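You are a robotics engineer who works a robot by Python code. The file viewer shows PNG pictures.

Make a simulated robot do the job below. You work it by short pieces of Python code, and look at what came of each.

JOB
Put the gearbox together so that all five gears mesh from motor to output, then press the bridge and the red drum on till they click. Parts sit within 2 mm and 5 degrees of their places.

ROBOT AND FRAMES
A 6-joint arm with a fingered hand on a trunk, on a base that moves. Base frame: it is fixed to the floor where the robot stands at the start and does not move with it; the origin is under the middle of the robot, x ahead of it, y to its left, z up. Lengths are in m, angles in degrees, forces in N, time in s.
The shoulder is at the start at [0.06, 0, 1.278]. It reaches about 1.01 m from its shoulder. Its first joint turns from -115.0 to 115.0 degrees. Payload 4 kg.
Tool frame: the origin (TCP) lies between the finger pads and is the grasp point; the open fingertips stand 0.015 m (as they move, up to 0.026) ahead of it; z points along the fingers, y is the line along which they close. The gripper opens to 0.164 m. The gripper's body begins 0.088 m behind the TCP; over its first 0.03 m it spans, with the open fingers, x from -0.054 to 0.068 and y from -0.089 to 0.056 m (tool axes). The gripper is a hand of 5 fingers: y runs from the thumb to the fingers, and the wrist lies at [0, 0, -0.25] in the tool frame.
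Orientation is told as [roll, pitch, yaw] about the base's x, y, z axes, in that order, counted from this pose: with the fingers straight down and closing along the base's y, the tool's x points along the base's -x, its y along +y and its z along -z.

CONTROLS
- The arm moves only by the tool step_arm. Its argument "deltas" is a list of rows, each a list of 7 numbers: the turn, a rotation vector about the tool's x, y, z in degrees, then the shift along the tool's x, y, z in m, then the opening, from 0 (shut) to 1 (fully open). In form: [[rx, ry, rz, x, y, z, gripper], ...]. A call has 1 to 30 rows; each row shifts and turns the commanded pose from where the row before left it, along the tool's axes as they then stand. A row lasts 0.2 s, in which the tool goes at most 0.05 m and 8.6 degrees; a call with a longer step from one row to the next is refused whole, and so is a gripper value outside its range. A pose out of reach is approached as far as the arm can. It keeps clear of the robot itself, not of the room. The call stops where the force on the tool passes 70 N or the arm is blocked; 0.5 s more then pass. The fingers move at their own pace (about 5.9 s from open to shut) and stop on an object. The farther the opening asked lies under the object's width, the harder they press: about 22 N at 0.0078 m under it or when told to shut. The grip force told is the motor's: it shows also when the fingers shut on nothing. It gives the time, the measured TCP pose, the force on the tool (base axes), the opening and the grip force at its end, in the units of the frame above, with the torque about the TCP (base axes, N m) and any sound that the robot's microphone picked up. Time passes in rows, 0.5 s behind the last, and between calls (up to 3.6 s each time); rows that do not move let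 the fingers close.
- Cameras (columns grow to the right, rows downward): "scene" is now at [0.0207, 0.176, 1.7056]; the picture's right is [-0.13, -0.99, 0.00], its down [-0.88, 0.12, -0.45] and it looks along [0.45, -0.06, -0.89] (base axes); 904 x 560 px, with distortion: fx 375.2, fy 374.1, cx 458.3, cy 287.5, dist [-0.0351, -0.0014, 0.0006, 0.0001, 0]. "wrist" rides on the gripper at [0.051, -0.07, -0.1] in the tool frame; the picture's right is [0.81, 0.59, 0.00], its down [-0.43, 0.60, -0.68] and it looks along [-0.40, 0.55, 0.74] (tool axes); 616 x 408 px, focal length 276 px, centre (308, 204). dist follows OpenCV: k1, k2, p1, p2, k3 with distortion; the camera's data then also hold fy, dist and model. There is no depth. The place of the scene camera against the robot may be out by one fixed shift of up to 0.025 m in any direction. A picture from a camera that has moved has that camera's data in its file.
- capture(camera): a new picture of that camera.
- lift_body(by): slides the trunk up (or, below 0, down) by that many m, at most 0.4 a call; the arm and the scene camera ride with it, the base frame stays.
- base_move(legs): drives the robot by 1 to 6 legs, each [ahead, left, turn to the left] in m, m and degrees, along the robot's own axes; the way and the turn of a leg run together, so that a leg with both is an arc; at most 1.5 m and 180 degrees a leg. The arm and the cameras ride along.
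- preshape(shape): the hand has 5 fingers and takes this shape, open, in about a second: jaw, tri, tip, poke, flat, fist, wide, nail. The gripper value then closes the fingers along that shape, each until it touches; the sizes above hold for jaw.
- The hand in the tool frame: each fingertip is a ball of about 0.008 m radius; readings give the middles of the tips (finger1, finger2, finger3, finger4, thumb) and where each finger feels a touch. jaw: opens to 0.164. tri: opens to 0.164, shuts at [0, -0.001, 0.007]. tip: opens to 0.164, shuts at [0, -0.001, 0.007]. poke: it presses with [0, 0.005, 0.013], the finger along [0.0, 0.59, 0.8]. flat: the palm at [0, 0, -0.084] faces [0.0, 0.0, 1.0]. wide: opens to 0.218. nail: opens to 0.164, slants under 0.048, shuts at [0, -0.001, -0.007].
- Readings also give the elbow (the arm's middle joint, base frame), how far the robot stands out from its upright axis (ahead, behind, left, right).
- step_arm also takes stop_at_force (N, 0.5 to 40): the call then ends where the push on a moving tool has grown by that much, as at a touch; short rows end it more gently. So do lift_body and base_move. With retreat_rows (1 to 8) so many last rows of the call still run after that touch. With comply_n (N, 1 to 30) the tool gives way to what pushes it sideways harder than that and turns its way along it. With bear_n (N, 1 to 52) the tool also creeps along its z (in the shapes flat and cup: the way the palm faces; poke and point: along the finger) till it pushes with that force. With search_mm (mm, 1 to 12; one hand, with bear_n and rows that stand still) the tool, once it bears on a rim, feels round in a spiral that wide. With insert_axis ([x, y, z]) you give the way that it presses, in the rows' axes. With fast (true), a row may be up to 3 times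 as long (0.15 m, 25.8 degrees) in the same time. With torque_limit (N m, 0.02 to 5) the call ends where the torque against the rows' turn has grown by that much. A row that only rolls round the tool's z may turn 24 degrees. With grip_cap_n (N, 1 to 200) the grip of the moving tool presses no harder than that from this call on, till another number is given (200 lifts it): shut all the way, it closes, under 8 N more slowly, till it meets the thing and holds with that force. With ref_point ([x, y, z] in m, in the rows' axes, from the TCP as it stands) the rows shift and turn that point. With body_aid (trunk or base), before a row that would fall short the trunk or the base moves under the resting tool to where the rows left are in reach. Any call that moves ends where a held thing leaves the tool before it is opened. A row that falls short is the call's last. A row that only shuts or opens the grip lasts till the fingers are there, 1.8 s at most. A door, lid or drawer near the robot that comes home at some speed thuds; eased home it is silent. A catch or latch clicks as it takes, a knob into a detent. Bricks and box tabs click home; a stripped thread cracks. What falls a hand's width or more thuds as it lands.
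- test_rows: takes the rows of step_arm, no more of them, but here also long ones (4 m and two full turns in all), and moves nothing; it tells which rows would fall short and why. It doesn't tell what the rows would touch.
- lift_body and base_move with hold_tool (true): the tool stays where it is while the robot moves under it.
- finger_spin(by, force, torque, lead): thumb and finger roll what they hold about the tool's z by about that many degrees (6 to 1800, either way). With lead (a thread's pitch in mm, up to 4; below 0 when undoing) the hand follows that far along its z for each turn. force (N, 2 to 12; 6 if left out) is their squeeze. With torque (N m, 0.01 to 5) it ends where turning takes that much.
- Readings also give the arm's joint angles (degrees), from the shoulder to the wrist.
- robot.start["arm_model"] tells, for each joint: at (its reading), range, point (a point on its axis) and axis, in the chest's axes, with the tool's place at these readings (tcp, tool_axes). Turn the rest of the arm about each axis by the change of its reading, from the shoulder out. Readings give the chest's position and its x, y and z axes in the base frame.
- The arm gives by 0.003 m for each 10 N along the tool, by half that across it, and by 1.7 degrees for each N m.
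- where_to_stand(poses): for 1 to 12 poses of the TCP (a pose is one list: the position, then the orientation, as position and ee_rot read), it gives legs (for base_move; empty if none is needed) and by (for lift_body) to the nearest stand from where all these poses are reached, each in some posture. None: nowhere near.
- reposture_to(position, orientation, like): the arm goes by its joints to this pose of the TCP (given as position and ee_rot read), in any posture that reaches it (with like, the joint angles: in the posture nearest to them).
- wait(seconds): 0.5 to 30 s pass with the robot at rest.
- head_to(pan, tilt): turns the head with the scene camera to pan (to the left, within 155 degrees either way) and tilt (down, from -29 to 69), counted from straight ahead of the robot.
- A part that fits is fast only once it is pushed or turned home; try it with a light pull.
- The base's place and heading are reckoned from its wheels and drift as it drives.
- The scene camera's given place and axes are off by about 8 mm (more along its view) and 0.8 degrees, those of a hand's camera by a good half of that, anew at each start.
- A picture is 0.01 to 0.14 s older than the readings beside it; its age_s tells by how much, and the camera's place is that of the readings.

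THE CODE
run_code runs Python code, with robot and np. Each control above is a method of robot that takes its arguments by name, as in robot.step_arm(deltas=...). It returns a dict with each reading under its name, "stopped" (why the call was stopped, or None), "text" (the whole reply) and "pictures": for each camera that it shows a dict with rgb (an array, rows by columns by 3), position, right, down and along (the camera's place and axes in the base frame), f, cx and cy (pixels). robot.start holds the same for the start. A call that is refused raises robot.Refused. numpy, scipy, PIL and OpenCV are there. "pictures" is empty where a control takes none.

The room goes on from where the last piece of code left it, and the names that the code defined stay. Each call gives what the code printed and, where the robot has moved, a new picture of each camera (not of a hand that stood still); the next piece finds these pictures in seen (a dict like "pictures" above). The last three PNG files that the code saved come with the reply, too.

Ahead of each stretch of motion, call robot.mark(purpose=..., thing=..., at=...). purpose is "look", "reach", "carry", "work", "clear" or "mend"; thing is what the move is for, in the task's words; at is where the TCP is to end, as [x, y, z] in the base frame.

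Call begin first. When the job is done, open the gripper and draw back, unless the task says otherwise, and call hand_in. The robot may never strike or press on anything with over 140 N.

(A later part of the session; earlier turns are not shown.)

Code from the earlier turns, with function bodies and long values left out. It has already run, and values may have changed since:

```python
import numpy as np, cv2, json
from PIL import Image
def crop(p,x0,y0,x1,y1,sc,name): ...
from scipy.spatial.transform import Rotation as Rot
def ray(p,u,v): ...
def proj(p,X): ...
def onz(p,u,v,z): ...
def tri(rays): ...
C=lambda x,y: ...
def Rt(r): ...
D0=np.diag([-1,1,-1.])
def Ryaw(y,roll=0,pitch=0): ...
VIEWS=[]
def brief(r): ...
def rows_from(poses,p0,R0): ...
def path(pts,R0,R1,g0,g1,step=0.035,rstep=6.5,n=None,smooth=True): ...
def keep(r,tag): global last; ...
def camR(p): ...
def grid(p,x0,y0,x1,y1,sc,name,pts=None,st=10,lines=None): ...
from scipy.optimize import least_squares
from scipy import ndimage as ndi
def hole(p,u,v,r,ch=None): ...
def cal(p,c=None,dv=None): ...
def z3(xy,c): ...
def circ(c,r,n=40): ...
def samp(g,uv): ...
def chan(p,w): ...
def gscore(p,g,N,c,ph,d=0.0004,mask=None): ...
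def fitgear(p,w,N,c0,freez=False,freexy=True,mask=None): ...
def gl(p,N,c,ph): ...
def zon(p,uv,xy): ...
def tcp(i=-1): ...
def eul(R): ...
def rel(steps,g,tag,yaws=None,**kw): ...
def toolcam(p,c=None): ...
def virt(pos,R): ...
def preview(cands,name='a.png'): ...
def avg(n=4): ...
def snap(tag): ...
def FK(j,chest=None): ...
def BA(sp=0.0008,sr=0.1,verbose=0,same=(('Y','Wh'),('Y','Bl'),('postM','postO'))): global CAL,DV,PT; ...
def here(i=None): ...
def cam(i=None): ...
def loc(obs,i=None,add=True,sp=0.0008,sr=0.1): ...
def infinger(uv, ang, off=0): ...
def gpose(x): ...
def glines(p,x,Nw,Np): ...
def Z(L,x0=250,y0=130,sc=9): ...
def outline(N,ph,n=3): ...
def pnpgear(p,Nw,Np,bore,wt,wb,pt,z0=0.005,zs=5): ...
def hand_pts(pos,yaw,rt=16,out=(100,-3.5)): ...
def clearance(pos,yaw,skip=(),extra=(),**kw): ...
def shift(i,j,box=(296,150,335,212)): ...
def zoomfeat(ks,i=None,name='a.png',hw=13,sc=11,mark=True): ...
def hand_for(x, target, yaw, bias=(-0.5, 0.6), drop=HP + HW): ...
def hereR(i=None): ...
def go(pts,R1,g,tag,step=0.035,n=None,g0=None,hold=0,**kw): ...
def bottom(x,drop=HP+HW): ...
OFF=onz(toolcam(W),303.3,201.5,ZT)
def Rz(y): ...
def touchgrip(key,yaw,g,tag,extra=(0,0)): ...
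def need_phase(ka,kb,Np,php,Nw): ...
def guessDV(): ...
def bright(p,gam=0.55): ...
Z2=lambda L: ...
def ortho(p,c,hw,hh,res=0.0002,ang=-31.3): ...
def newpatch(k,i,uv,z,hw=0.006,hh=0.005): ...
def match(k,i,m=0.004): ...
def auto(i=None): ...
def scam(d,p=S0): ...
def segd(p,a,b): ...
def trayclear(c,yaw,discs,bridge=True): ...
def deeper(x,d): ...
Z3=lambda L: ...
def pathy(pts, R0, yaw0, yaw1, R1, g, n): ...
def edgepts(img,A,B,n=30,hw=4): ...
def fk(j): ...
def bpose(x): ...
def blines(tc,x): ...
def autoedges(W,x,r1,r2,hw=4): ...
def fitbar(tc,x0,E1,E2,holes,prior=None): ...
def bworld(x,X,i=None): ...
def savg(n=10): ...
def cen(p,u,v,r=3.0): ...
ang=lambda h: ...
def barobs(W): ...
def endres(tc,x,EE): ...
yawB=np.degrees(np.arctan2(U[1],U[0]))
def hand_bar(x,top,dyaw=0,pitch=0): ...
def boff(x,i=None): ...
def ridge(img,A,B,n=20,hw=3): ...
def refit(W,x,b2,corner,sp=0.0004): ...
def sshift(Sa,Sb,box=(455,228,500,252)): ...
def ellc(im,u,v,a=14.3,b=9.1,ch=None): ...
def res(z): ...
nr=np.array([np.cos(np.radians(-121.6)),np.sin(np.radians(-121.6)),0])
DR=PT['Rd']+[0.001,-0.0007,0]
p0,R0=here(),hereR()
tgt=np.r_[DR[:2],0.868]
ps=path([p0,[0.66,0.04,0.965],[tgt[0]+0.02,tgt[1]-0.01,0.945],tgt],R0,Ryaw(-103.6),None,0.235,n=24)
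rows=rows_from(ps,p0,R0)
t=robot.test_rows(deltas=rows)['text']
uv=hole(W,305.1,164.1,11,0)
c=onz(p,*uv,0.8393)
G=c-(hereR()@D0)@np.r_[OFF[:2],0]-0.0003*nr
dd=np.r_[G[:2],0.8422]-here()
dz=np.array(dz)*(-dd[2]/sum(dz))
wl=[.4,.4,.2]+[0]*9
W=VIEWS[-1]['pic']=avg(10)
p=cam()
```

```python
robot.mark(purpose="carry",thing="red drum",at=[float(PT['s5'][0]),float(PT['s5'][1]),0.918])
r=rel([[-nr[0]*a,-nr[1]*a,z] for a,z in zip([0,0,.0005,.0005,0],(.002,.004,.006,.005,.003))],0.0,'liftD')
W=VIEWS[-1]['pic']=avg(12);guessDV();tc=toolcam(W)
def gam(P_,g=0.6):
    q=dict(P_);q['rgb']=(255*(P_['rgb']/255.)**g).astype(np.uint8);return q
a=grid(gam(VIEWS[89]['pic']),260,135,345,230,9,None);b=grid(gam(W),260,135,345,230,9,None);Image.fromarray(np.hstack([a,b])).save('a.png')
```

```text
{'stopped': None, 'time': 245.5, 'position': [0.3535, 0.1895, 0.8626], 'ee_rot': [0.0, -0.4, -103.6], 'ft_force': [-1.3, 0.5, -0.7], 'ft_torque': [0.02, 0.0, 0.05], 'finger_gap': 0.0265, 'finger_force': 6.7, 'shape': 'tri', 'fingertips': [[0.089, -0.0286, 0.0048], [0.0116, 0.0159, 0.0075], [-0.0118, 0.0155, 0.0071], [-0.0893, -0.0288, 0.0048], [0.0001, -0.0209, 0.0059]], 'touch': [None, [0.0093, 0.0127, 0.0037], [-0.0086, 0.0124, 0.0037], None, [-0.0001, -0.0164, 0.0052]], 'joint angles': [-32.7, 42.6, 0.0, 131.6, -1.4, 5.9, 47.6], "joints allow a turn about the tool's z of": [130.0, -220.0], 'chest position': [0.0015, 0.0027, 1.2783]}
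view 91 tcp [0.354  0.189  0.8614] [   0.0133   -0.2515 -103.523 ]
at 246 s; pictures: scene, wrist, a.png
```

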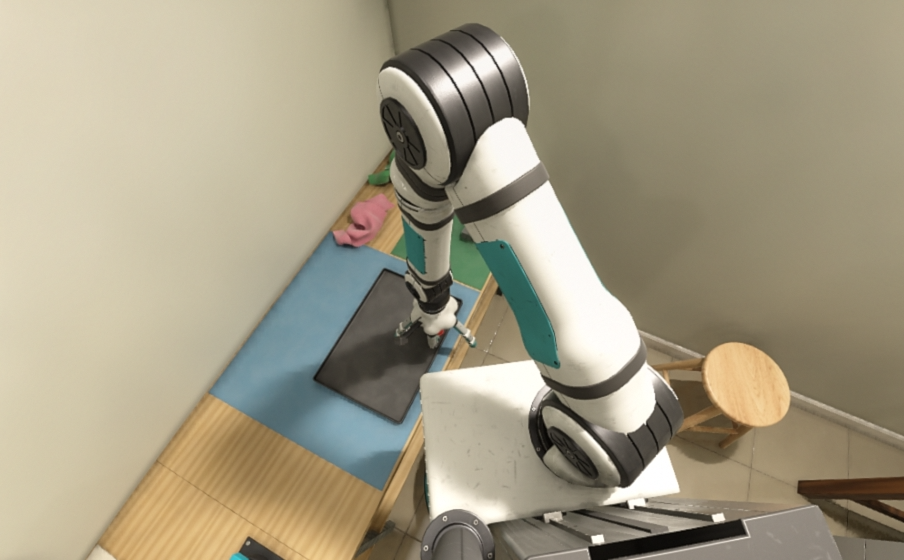

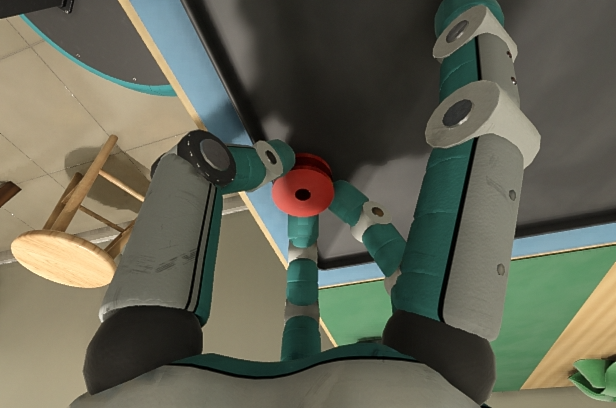

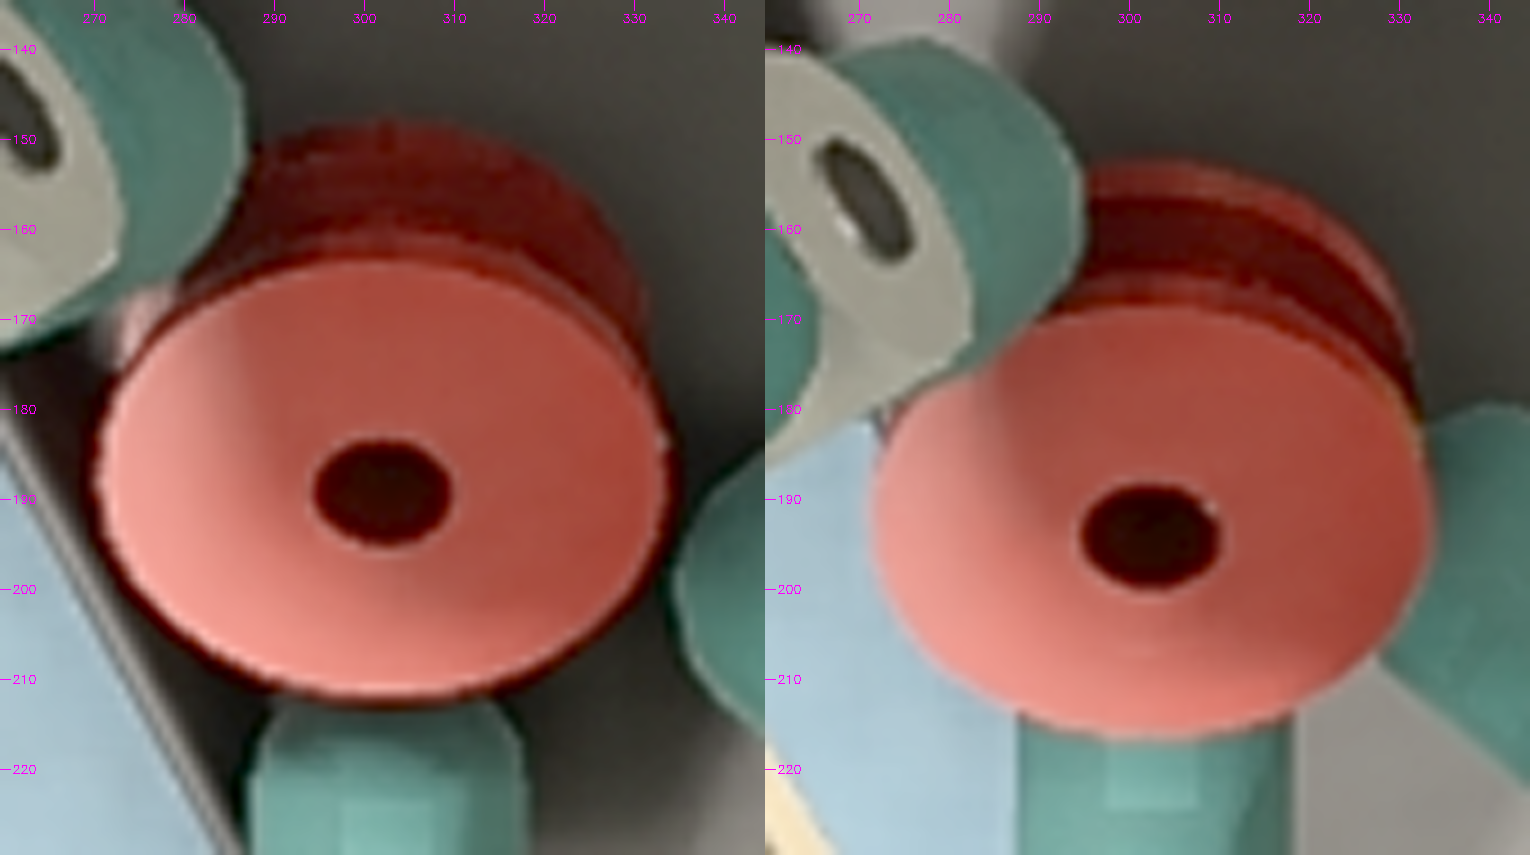

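```python
RD,HD=0.016,0.0137
def dpose(x): return np.array(x[:3]),Rot.from_rotvec(np.radians([x[3],x[4],0])).as_matrix()
def dcurves(tc,x):
    c,R=dpose(x);return [proj(tc,c+circ([0,0,z],r_,72)@R.T) for z,r_ in((0,RD),(0,0.004),(-HD,RD))]
def fitdrum(P_,x0,masks,zs=0.001,it=3):
    tc=toolcam(P_);im=P_['rgb'].astype(float);Y=im@[.299,.587,.114];RG=im[...,0]-im[...,1];x=np.array(x0,float);s=np.linspace(-2.5,2.5,41)
    for _ in range(it):
        ob=[]
        for k,C in enumerate(dcurves(tc,x)):
            T=np.gradient(C,axis=0);N=np.c_[-T[:,1],T[:,0]];N/=np.linalg.norm(N,axis=1)[:,None]
            for j in range(72):
                if not masks[k](*C[j]): continue
                pr=ndi.map_coordinates(im[...,0],[C[j,1]+s*N[j,1],C[j,0]+s*N[j,0]],order=3,prefilter=False)
                d=np.abs(np.gradient(pr));m=d.argmax();w=np.clip(d-.5*d[m],0,None)*(np.abs(s-s[m])<1.3)
                if d[m]>1.2: ob.append((k,j,C[j]+N[j]*(w@s)/w.sum(),N[j]))
        def res(y):
            Cs=dcurves(tc,y);return [(Cs[k][j]-q)@n/0.4 for k,j,q,n in ob]+[(y[2]-x0[2])/zs]
        o=least_squares(res,x,x_scale=[.001]*3+[1,1],loss='soft_l1');x=o.x
    c,R=dpose(x);print('drum',(x[:3]*1e3).round(2),x[3:].round(2),'n',len(ob),'rms',np.sqrt(np.mean(o.fun**2)).round(2),'bottom',((c+R@[0,0,-HD])*1e3).round(2));return x,np.array([q for _,_,q,_ in ob])
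m89=[lambda u,v:not(u<283 and v<178),lambda u,v:True,lambda u,v:u>290 and v<168]
m91=[lambda u,v:not(u<292 and v<213) and not(v>205 and u>316),lambda u,v:True,lambda u,v:u>297 and v<172]
xa,pa=fitdrum(VIEWS[89]['pic'],np.r_[onz(tc,302,189.4,-0.0025),0,0],m89)
xd,pd=fitdrum(W,np.r_[onz(tc,302.3,194.1,-0.002),0,0],m91)
print('true tilt in 89',Rot.from_matrix((hereR(89)@D0).T@Rot.from_euler('z',eul(hereR(89))[2],degrees=True).as_matrix()).as_rotvec(degrees=True))
a=grid(gam(VIEWS[89]['pic']),260,135,345,230,9,None,lines=dcurves(tc,xa),pts=pa);b=grid(gam(W),260,135,345,230,9,None,lines=dcurves(tc,xd),pts=pd);Image.fromarray(np.hstack([a,b])).save('a.png')
```

```text
drum [-0.7  -1.38 -2.41] [-0.32  0.01] n 141 rms 0.7 bottom [ -0.7   -1.46 -16.11]
drum [-0.23 -0.37  0.11] [-0.8  -0.73] n 128 rms 1.04 bottom [ -0.06  -0.56 -13.59]
true tilt in 89 [0.0134 0.3269 0.    ]
at 246 s; pictures: a.png
```

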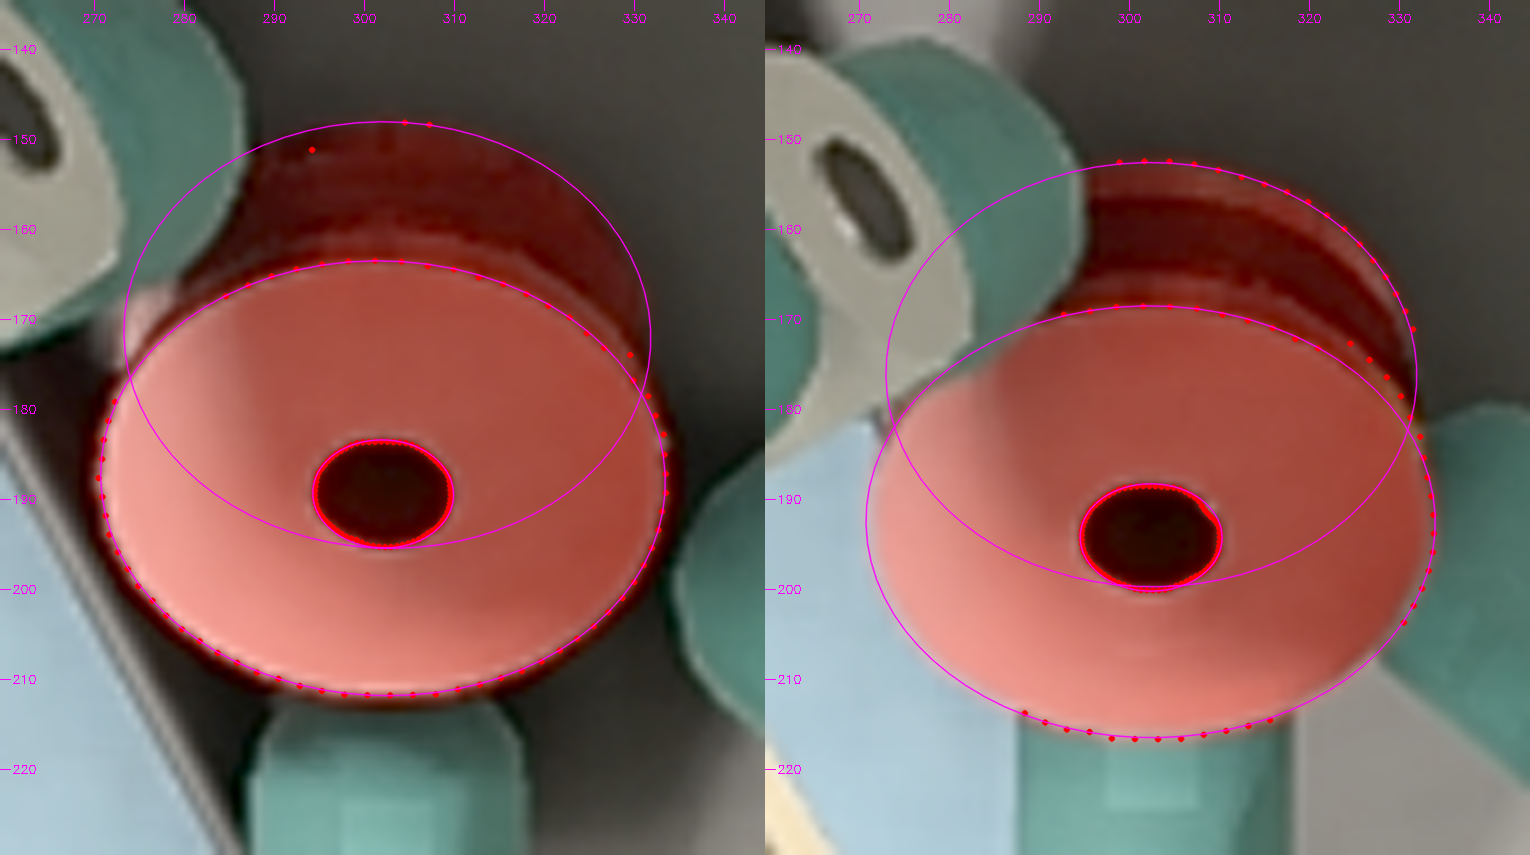

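```python
xd[3:]=[-0.5,-0.4]
def hand_drum(x,target,yaw):
    c,R=dpose(x);Q=Rot.from_euler('z',yaw,degrees=True).as_matrix()@R.T;return np.array(target)-Q@(c+R@[0,0,-HD]),Q@D0
def dbottom(x,i=None):
    c,R=dpose(x);return here(i)+hereR(i)@D0@(c+R@[0,0,-HD])
q,Q=hand_drum(xd,PT['spin']+[0,0,0.009],yawB);print(q,eul(Q))
h=here()
r=go([h+[0.015,-0.005,0.11],[q[0]-0.05,q[1]+0.03,0.985],q+[0,0,0.025],q],Q,0.0,'overD',n=24)
W=VIEWS[-1]['pic']=avg(12);guessDV();o=auto();print(o)
zoomfeat(['s1','s2','s4','motor','postO','postM','cOF','tO1'])
grid(W,180,0,500,260,4,'b.png',st=20,lines=dcurves(tc,xd))
```

```text
[ 0.7536 -0.0176  0.9339] [  0.5      0.4    -31.3073]
{'stopped': None, 'time': 250.8, 'position': [0.7527, -0.0215, 0.933], 'ee_rot': [0.3, 0.6, -31.4], 'ft_force': [1.2, 0.0, -0.1], 'ft_torque': [0.0, 0.04, 0.03], 'finger_gap': 0.0256, 'finger_force': 6.0, 'shape': 'tri', 'fingertips': [[0.089, -0.0286, 0.0048], [0.0118, 0.0163, 0.006], [-0.0123, 0.0175, 0.0072], [-0.0893, -0.0288, 0.0048], [0.0001, -0.0209, 0.0059]], 'touch': [None, [0.0088, 0.0118, 0.0041], [-0.0078, 0.0129, 0.0037], None, [0.0005, -0.0163, 0.0056]], 'joint angles': [2.0, 66.2, 0.0, 58.8, 0.8, 55.2, -61.1], "joints allow a turn about the tool's z of": [230.0, -110.0], 'chest position': [0.0035, 0.0005, 1.2769]}
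view 92 tcp [ 0.7527 -0.0204  0.9335] [  0.4182   0.6187 -31.458 ]
{'tO1': (np.float64(251.16363669048752), np.float64(76.27345284727332)), 'tO2': (np.float64(233.97284625800756), np.float64(91.82356675048048))}
s1 pred 456.08 25.91 origin 443 12
s2 pred 415.76 34.46 origin 402 21
s4 pred 333.07 105.04 origin 320 92
motor pred 486.14 -28.8 origin 473 0
postO pred 261.57 190.15 origin 248 177
postM pred 607.36 -20.57 origin 590 0
cOF pred 204.65 98.42 origin 191 85
tO1 pred 252.48 76.4 origin 239 63
at 251 s; pictures: scene, wrist, a.png, b.png
```

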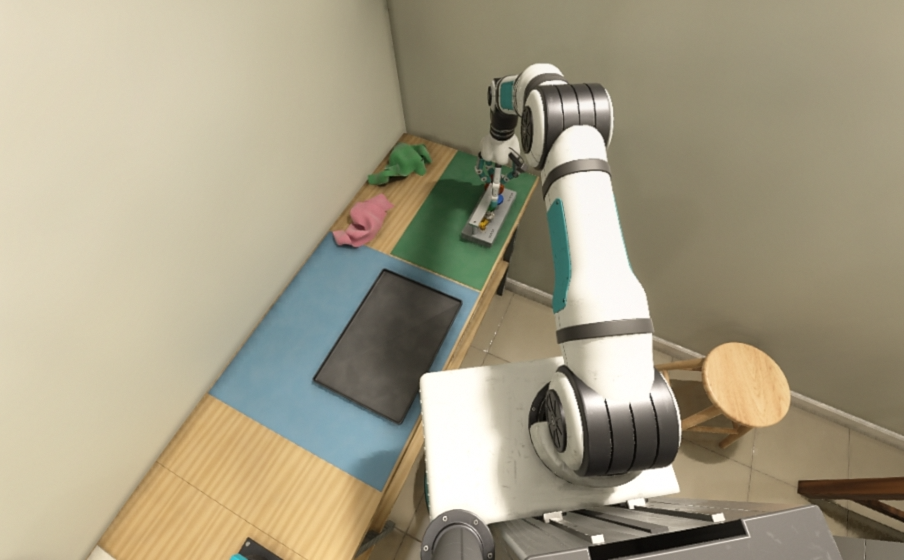

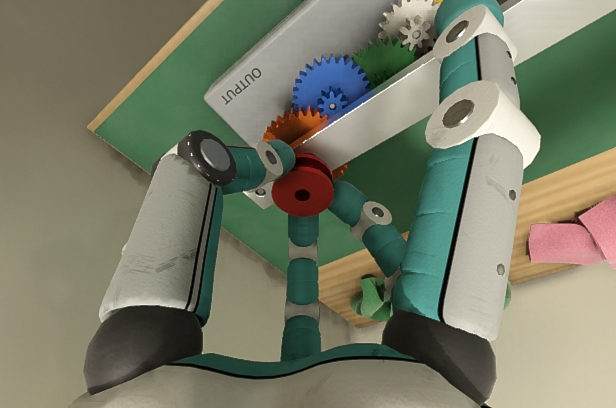

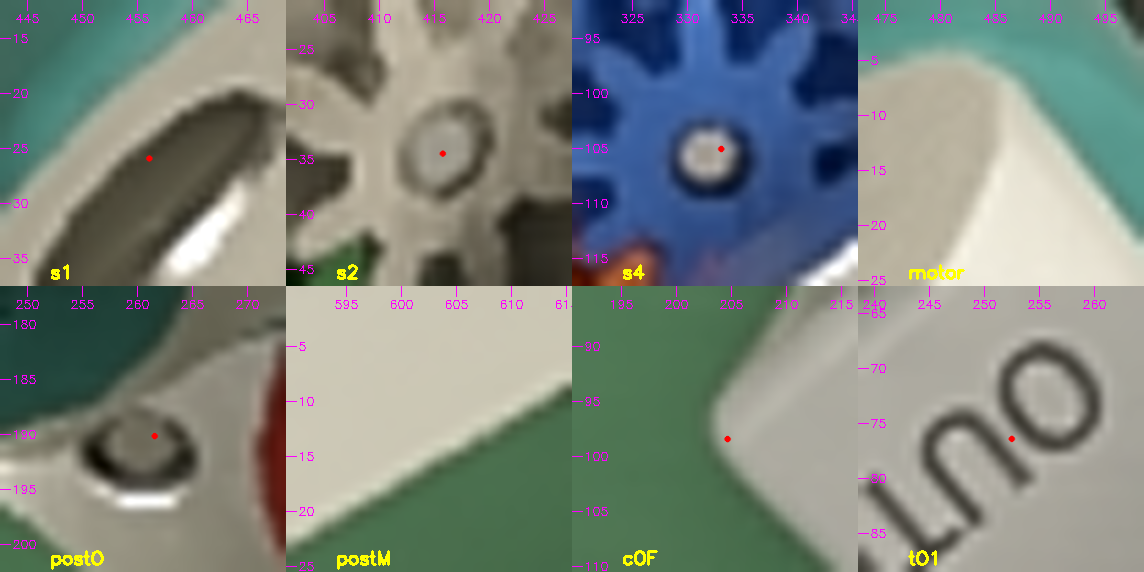

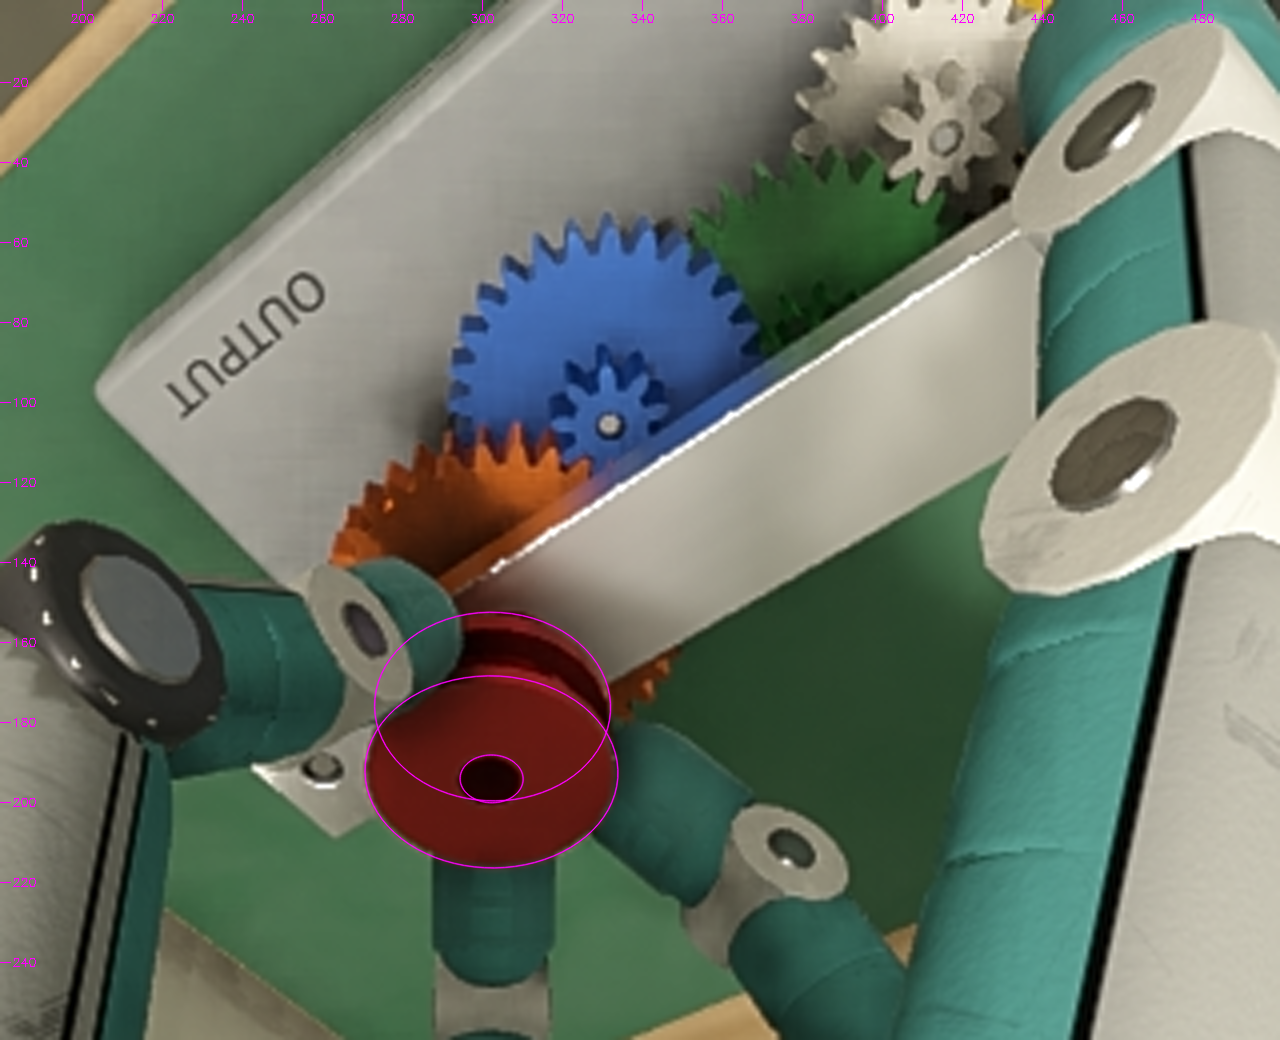

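```python
loc({**o,'s2':(415.9,34.0),'s4':(331.9,105.7),'postO':(260.1,191.0)},sp=0.002)
d=PT['spin']-dbottom(xd);print(d*1e3)
r=rel([[d[0]*a,d[1]*a,(d[2]+0.0025)*b] for a,b in zip([.3,.4,.2,0],[.15,.3,.35,.2])],0.0,'nearD')
W=VIEWS[-1]['pic']=avg(12);guessDV();o=auto();print(o)
if o: loc(o,sp=0.002,add=False)
print((PT['spin']-dbottom(xd))*1e3)
zoomfeat(['s2','s4','postO','cOF'])
```

```text
loc [ 0.7529 -0.0202  0.9318] {'tO1': [0.01, 0.01], 'tO2': [-0.04, 0.03], 's2': [-0.17, 0.06], 's4': [0.32, -0.43], 'postO': [0.15, -0.07]}
[ 0.7735  2.5602 -6.8966]
{'stopped': None, 'time': 251.8, 'position': [0.7538, -0.0184, 0.9283], 'ee_rot': [0.3, 0.6, -31.4], 'ft_force': [-0.1, 0.2, 0.2], 'ft_torque': [-0.02, -0.01, 0.02], 'finger_gap': 0.0256, 'finger_force': 6.1, 'shape': 'tri', 'fingertips': [[0.089, -0.0286, 0.0048], [0.0118, 0.0163, 0.006], [-0.0122, 0.0171, 0.007], [-0.0893, -0.0288, 0.0048], [0.0001, -0.0209, 0.0059]], 'touch': [None, [0.0096, 0.0121, 0.0041], [-0.008, 0.0116, 0.0052], None, [-0.0002, -0.0165, 0.0049]], 'joint angles': [1.8, 66.9, 0.0, 58.2, 0.8, 55.1, -60.8], "joints allow a turn about the tool's z of": [230.0, -110.0], 'chest position': [0.0033, 0.0006, 1.2769]}
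view 93 tcp [ 0.7544 -0.0176  0.9278] [  0.4047   0.5335 -31.4624]
{'tO1': (np.float64(246.1660660957015), np.float64(74.52378120512003)), 'tO2': (np.float64(228.6617091974302), np.float64(90.49790666830752))}
loc [ 0.7542 -0.0173  0.9281] {'tO1': [-0.02, -0.02], 'tO2': [0.02, 0.03]}
[-0.5616 -0.3658 -3.1713]
s2 pred 414.56 30.37 origin 401 17
s4 pred 328.63 103.97 origin 315 90
postO pred 255.51 192.01 origin 242 179
cOF pred 197.19 97.3 origin 184 84
at 252 s; pictures: scene, wrist, a.png
```

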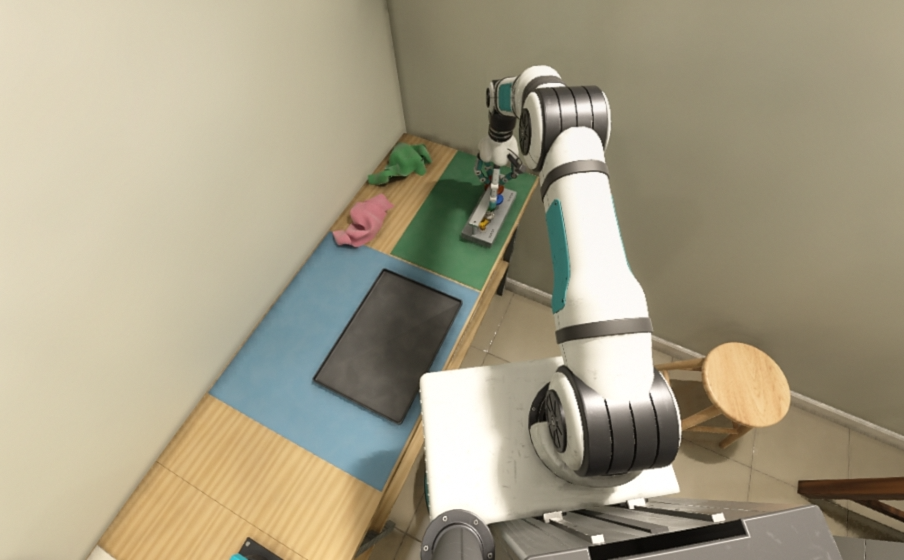

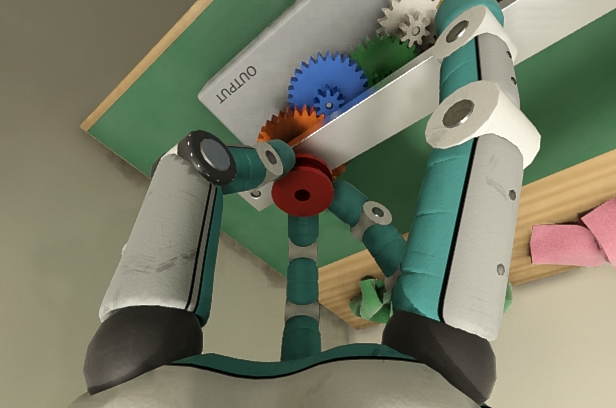

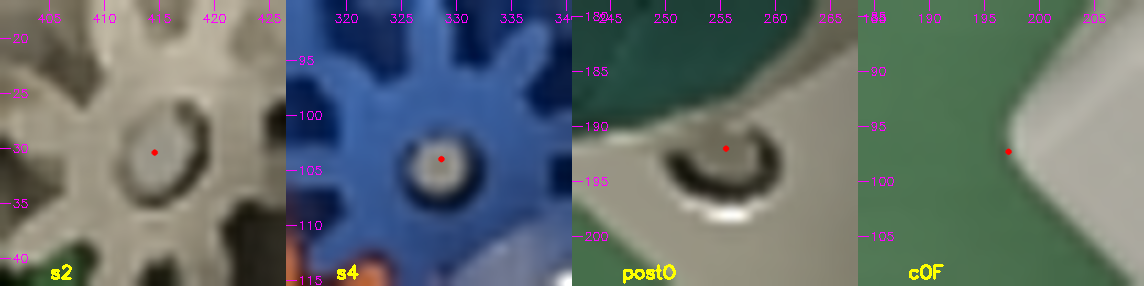

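```python
loc({**o,'s2':(415.1,30.5),'s4':(328.5,104.6),'postO':(255.4,192.4)},sp=0.002)
d=PT['spin']-dbottom(xd);print(d*1e3)
r=rel([[.6*d[0],.6*d[1],-0.0007],[.4*d[0],.4*d[1],-0.0007]]+[[0,0,-0.0006]]*11,0.0,'feedD',stop_at_force=3)
W=VIEWS[-1]['pic']=avg(12);guessDV();o=auto();print(o)
if o: loc(o,sp=0.002,add=False)
print((PT['spin']-dbottom(xd))*1e3)
zoomfeat(['s2','s4','postO','cOF'])
grid(gam(W),230,110,380,240,7,'b.png',lines=dcurves(tc,xd)[:2])
```

```text
loc [ 0.7542 -0.0173  0.9276] {'tO1': [-0.01, 0.0], 'tO2': [-0.01, 0.06], 's2': [-0.09, -0.03], 's4': [0.29, -0.42], 'postO': [0.04, -0.12]}
[-0.5766 -0.3474 -2.7498]
{'stopped': "stopped in row 5: the force on the tool changed by as much as was asked; the commanded pose now lies on the row's line, as far along as the tool got", 'time': 253.3, 'position': [0.7532, -0.0172, 0.9273], 'ee_rot': [0.3, 0.6, -31.4], 'ft_force': [-0.2, 0.3, 1.4], 'ft_torque': [-0.02, -0.02, 0.03], 'finger_gap': 0.0259, 'finger_force': 5.9, 'shape': 'tri', 'fingertips': [[0.089, -0.0286, 0.0048], [0.0118, 0.0163, 0.006], [-0.0117, 0.0163, 0.0061], [-0.0893, -0.0288, 0.0048], [-0.0001, -0.0204, 0.0062]], 'touch': [None, [0.0089, 0.0125, 0.0054], [-0.0078, 0.0127, 0.0054], None, [0.0005, -0.0163, 0.0057]], 'joint angles': [1.8, 66.9, 0.0, 58.3, 0.8, 55.0, -60.8], "joints allow a turn about the tool's z of": [230.0, -110.0], 'chest position': [0.0031, 0.0006, 1.2769], 'stopped in row 5': "the force on the tool changed by as much as was asked; the commanded pose now lies on the row's line, as far along as the tool got"}
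view 94 tcp [ 0.754  -0.0184  0.9277] [  0.3755   0.6614 -31.4428]
{'tO1': (np.float64(246.21874087486347), np.float64(76.24391772677019)), 'tO2': (np.float64(228.68578585343454), np.float64(92.26490913195498))}
loc [ 0.7535 -0.0176  0.9269] {'tO1': [-0.02, 0.01], 'tO2': [0.02, -0.01]}
[ 0.1113 -0.0525 -2.0548]
s2 pred 414.98 32.42 origin 401 19
s4 pred 328.91 106.03 origin 315 93
postO pred 255.61 193.94 origin 242 180
cOF pred 197.15 99.01 origin 184 86
at 253 s; pictures: scene, wrist, a.png, b.png
```

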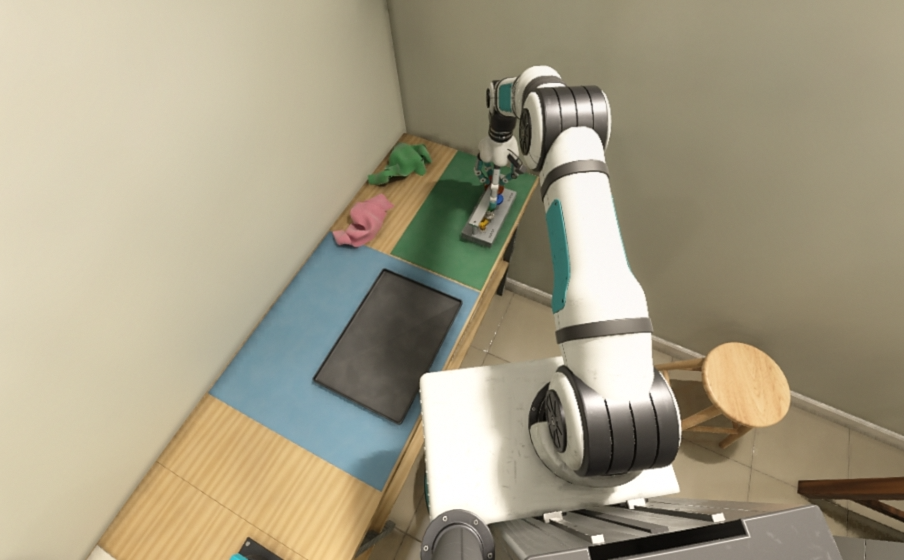

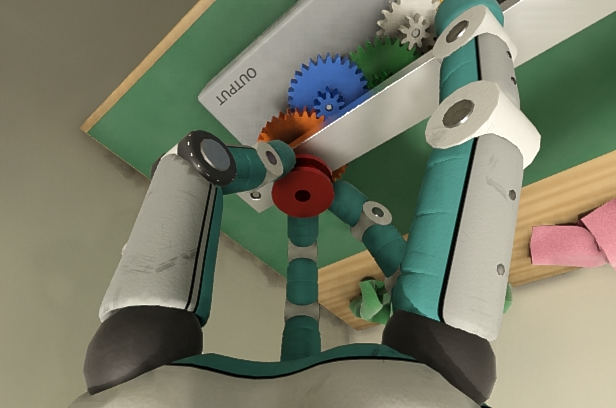

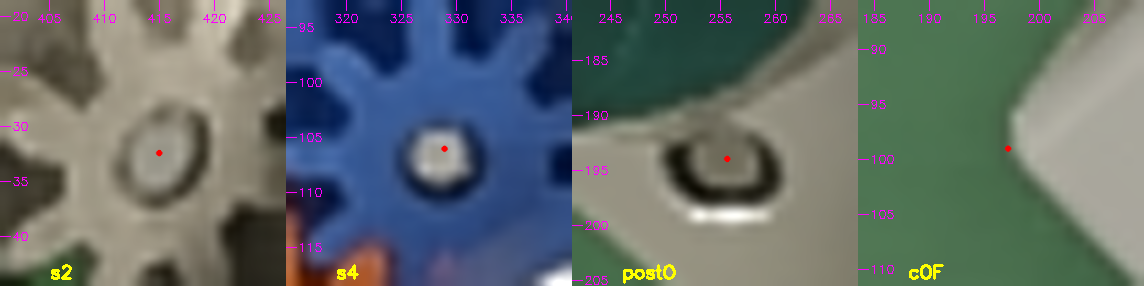

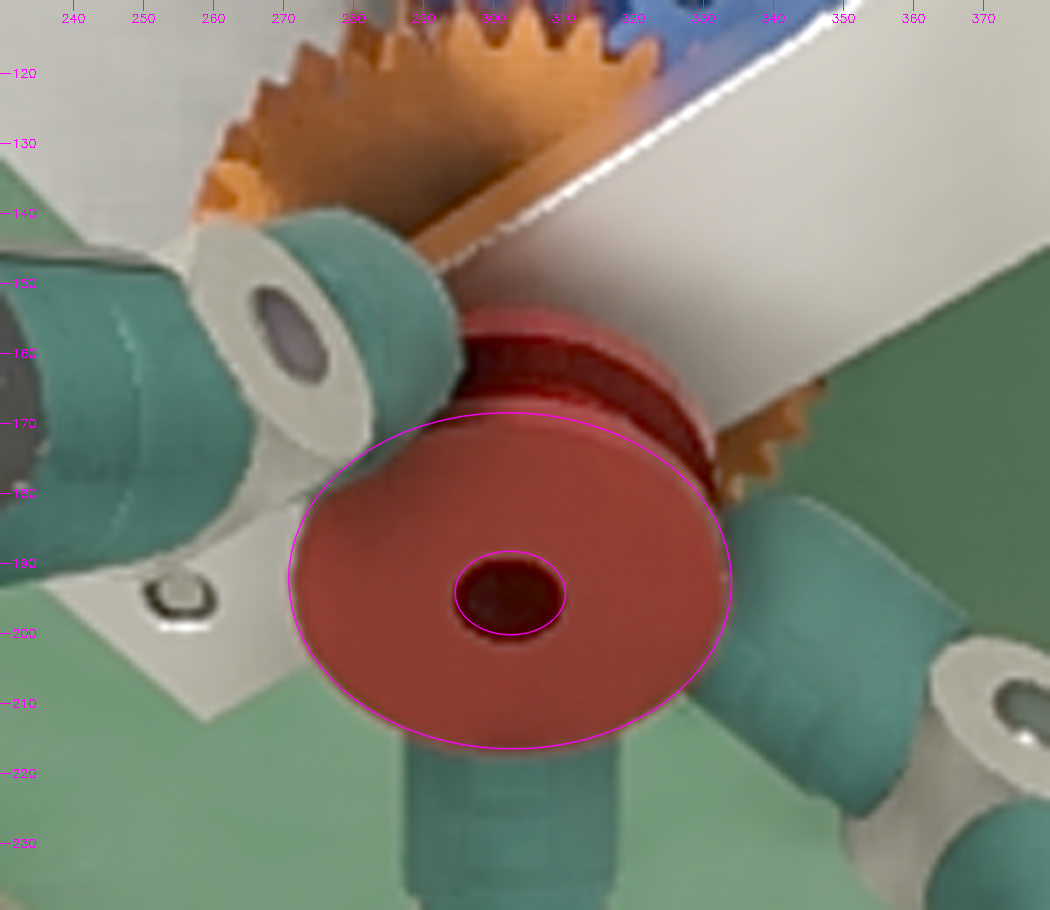

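```python
loc({**o,'s2':(415.2,32.7),'s4':(328.6,106.8),'postO':(255.3,194.1)},sp=0.002)
for i,uv in((70,(304.2,157.0)),(84,(219.7,270.5)),(86,(220.0,267.3)),(87,(233.2,203.2)),(83,(221.0,265.6))): print(i,zon(cam(i),uv,PT['s5']))
print(tri([ray(cam(70),304.2,157.0),ray(cam(84),219.7,270.5),ray(cam(87),233.2,203.2)]))
p=cam()
print('bore',hole(W,302.3,195.2,12,0))
for zs_,hd in((0.9113,.0137),(0.9118,.014)):
    top=onz(p,302.3,195.2,zs_+hd);e=onz(p,302.6,153.3,zs_);v=(p['position']-e)*[1,1,0];v/=np.linalg.norm(v)
    print('top off',(top-PT['s5'])[:2]*1e3,'bottom off',(e-v*RD-PT['s5'])[:2]*1e3,'toward camera',v)
Y=W['rgb'].astype(float)@[.299,.587,.114];print(Y[149:159,301:305].mean(1).round());print(Y[191:195,267:276].mean(0).round(),Y[191:195,330:338].mean(0).round())
grid(gam(W),260,140,345,225,11,'a.png',lines=[proj(p,circ(np.r_[PT['s5'][:2],z],r_)) for z,r_ in((0.9116,RD),(0.9254,RD),(0.9254,.004))])
```

```text
loc [ 0.7534 -0.0176  0.9268] {'tO1': [-0.03, 0.05], 'tO2': [-0.01, 0.01], 's2': [-0.09, -0.01], 's4': [0.3, -0.55], 'postO': [0.19, -0.03]}
70 [ 0.7533 -0.018   0.9113]
84 [ 0.7532 -0.0178  0.9107]
86 [ 0.7532 -0.0186  0.9125]
87 [ 0.7532 -0.0182  0.9133]
83 [ 0.7532 -0.0179  0.9108]
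(array([ 0.7539, -0.0179,  0.9109]), [np.float64(0.00041001444225971534), np.float64(0.0006312414250986317), np.float64(0.0009901842555588727)])
(302.3, 195.2) [302.15 195.32] size 15.333333333333334 11.5
bore (np.float64(302.1545938704829), np.float64(195.3178298372868))
top off [1.954  0.8149] bottom off [1.4704 0.3917] toward camera [-0.9315 -0.3636  0.    ]
top off [1.3116 0.5624] bottom off [1.1771 0.2772] toward camera [-0.9315 -0.3636  0.    ]
[43. 38. 36. 36. 35. 42. 43. 43. 34. 12.]
[131. 129. 129. 132.  87.  45.  43.  45.  45.] [46. 46. 47. 54. 43. 40. 44. 47.]
at 253 s; pictures: a.png
```

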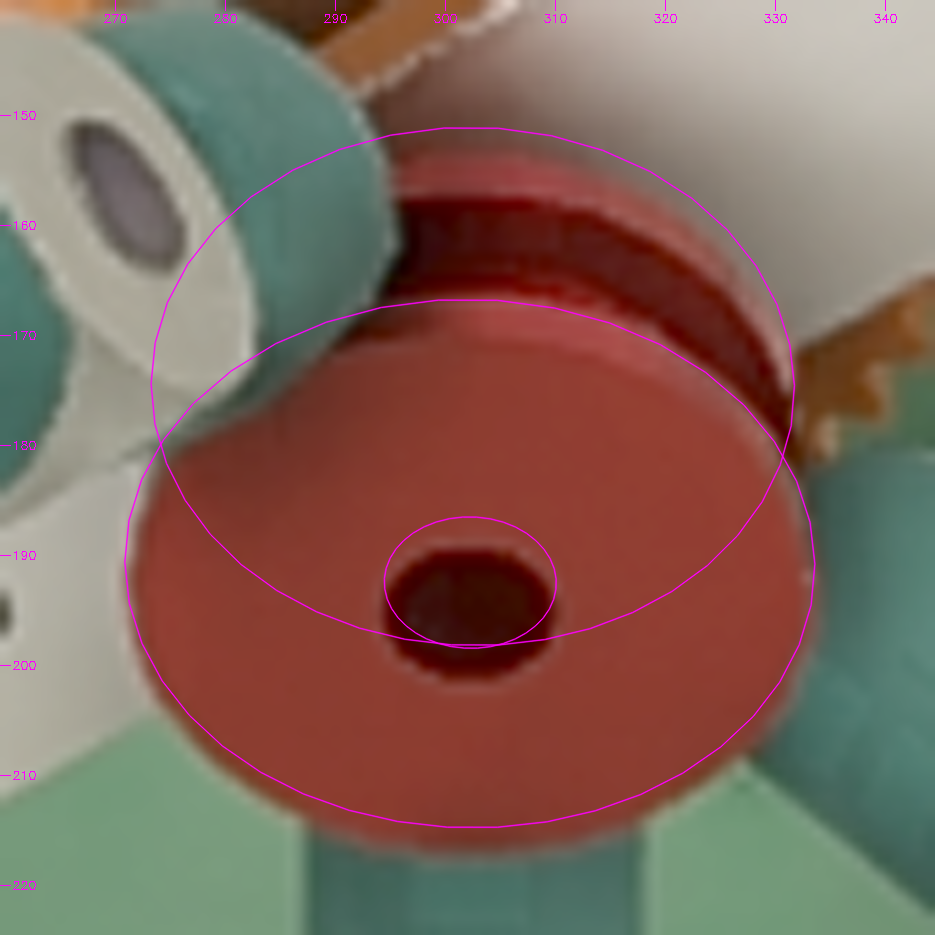

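```python
s=0.00135*v
r=rel([s*.5+[0,0,.0003],s*.5,[0,0,-.0002]]+[[0,0,-0.0005]]*10,0.0,'feed2D',stop_at_force=3)
W=VIEWS[-1]['pic']=avg(12);guessDV();o=auto();print(o)
if o: loc(o,sp=0.002,add=False)
print((PT['spin']-dbottom(xd))*1e3)
zoomfeat(['s2','s4','postO','cOF'])
grid(gam(W),230,110,380,240,7,'b.png',lines=dcurves(tc,xd)[:2])
```

```text
{'stopped': None, 'time': 256.4, 'position': [0.7529, -0.0175, 0.9222], 'ee_rot': [0.3, 0.6, -31.4], 'ft_force': [0.5, 0.3, 0.5], 'ft_torque': [-0.01, 0.01, -0.02], 'finger_gap': 0.0258, 'finger_force': 6.0, 'shape': 'tri', 'fingertips': [[0.089, -0.0286, 0.0048], [0.0118, 0.0163, 0.006], [-0.0117, 0.0163, 0.0061], [-0.0893, -0.0288, 0.0048], [-0.0001, -0.0204, 0.0062]], 'touch': [None, [0.0092, 0.012, 0.0054], [-0.0084, 0.0122, 0.005], None, [-0.0002, -0.0161, 0.0047]], 'joint angles': [1.8, 67.1, 0.0, 58.6, 0.8, 54.5, -60.8], "joints allow a turn about the tool's z of": [230.0, -110.0], 'chest position': [0.0033, 0.0006, 1.2769]}
view 95 tcp [ 0.7519 -0.0177  0.9229] [  0.3651   0.6031 -31.4477]
{'tO1': (np.float64(244.63190850014598), np.float64(80.6080548115675)), 'tO2': (np.float64(226.95380827507626), np.float64(96.65841271408995))}
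loc [ 0.7523 -0.0176  0.9225] {'tO1': [0.0, -0.0], 'tO2': [-0.0, 0.0]}
[ 1.3374 -0.0001  2.3417]
s2 pred 416.09 37.19 origin 403 24
s4 pred 328.43 111.8 origin 315 98
postO pred 254.15 199.97 origin 241 186
cOF pred 195.01 103.41 origin 182 90
at 256 s; pictures: scene, wrist, a.png, b.png
```

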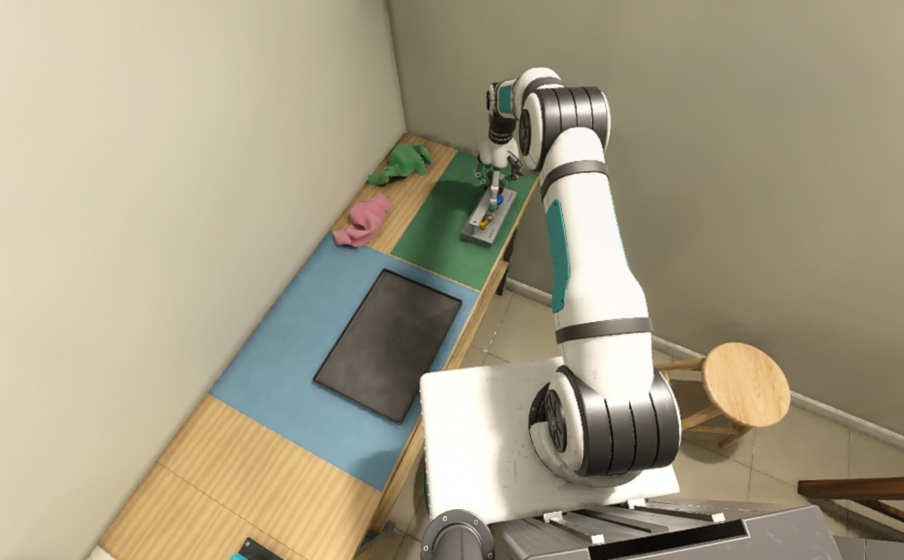

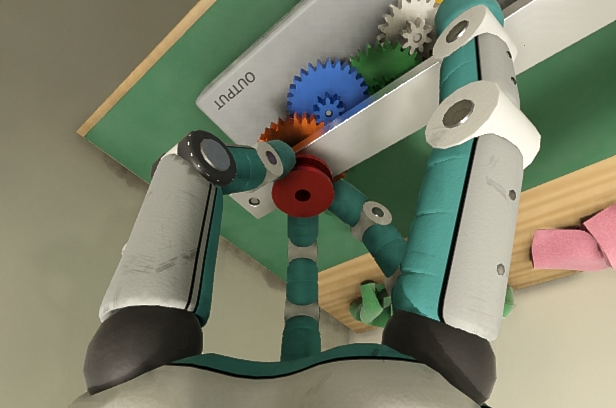

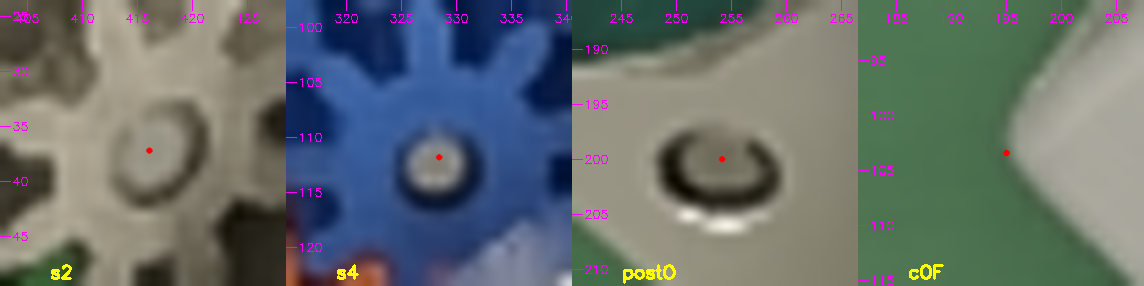

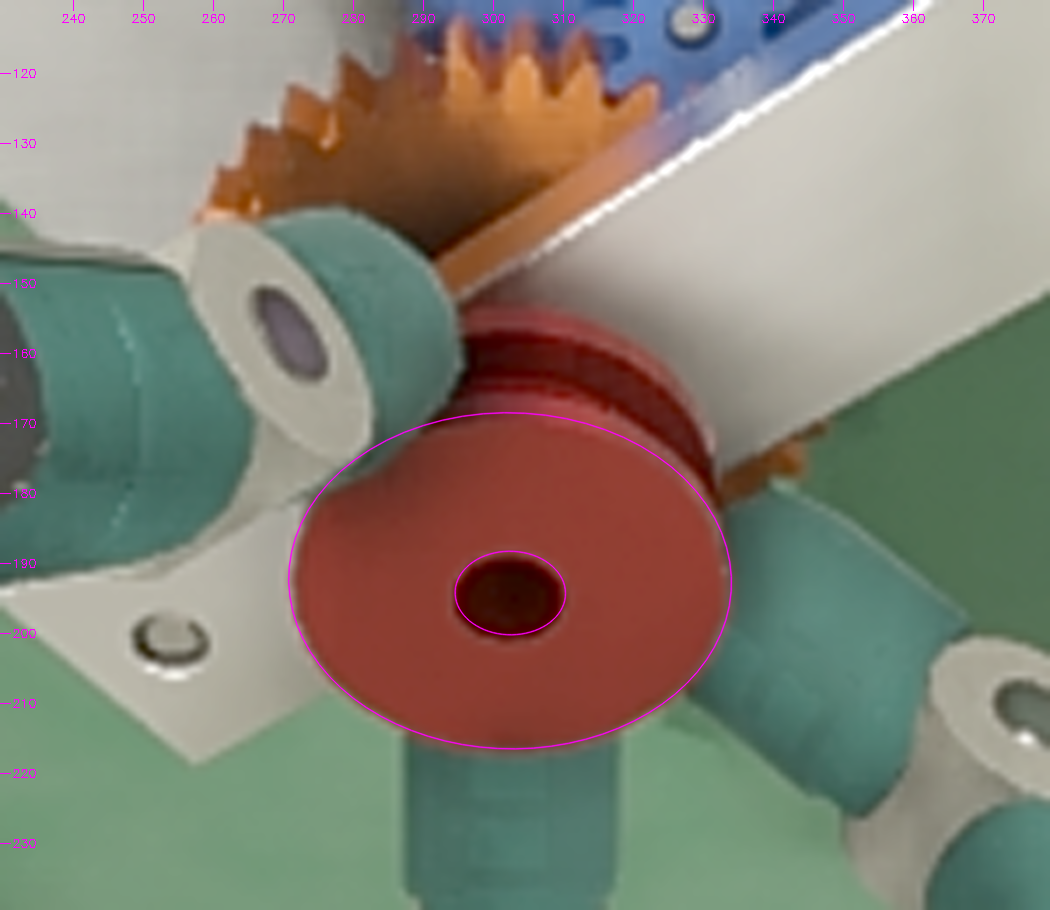

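```python
h=here();robot.mark(purpose="work",thing="red drum",at=[float(h[0]),float(h[1]),0.9185])
r=rel([[0,0,-0.0005]]*13,0.0,'pressD',stop_at_force=8)
W=VIEWS[-1]['pic']=avg(12);guessDV();o=auto();print(o)
if o: loc(o,sp=0.002,add=False)
uv=hole(W,302.3,195.5,12,0);print('drum top',zon(cam(),uv,PT['s5']))
zoomfeat(['s2','s4','postO','cOF'])
grid(gam(W),230,110,380,240,7,'b.png',lines=dcurves(tc,xd)[:2])
```

```text
{'stopped': "stopped in row 13: the force on the tool changed by as much as was asked; the commanded pose now lies on the row's line, as far along as the tool got", 'time': 259.8, 'position': [0.7515, -0.0189, 0.9195], 'ee_rot': [0.4, 0.4, -31.5], 'ft_force': [-0.4, -0.9, 0.6], 'ft_torque': [0.02, -0.01, 0.02], 'finger_gap': 0.0266, 'finger_force': 5.8, 'shape': 'tri', 'fingertips': [[0.089, -0.0286, 0.0048], [0.0122, 0.0167, 0.0061], [-0.0117, 0.0163, 0.0061], [-0.0893, -0.0288, 0.0048], [-0.0001, -0.0204, 0.0062]], 'touch': [None, [0.009, 0.0129, 0.0054], [-0.0093, 0.0126, 0.0068], None, [-0.0003, -0.0157, 0.0061]], 'joint angles': [1.8, 67.5, 0.0, 58.5, 0.7, 54.1, -60.8], "joints allow a turn about the tool's z of": [230.0, -110.0], 'chest position': [0.003, 0.0005, 1.2769], 'heard': 'snap', 'stopped in row 13': "the force on the tool changed by as much as was asked; the commanded pose now lies on the row's line, as far along as the tool got"}
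view 96 tcp [ 0.7527 -0.0192  0.9191] [  0.2864   0.4108 -31.5271]
{'tO1': (np.float64(244.93358131715354), np.float64(82.14443033038907)), 'tO2': (np.float64(227.00743743989787), np.float64(98.39091113593348))}
loc [ 0.7525 -0.0183  0.9191] {'tO1': [-0.01, 0.01], 'tO2': [0.01, -0.01]}
(302.3, 195.5) [302.71 195.58] size 15.5 11.666666666666666
drum top [ 0.7532 -0.0178  0.9189]
s2 pred 419.87 38.27 origin 406 25
s4 pred 330.15 114.38 origin 317 101
postO pred 254.56 203.35 origin 241 190
cOF pred 194.68 105.19 origin 181 92
at 260 s; pictures: scene, wrist, a.png, b.png
```

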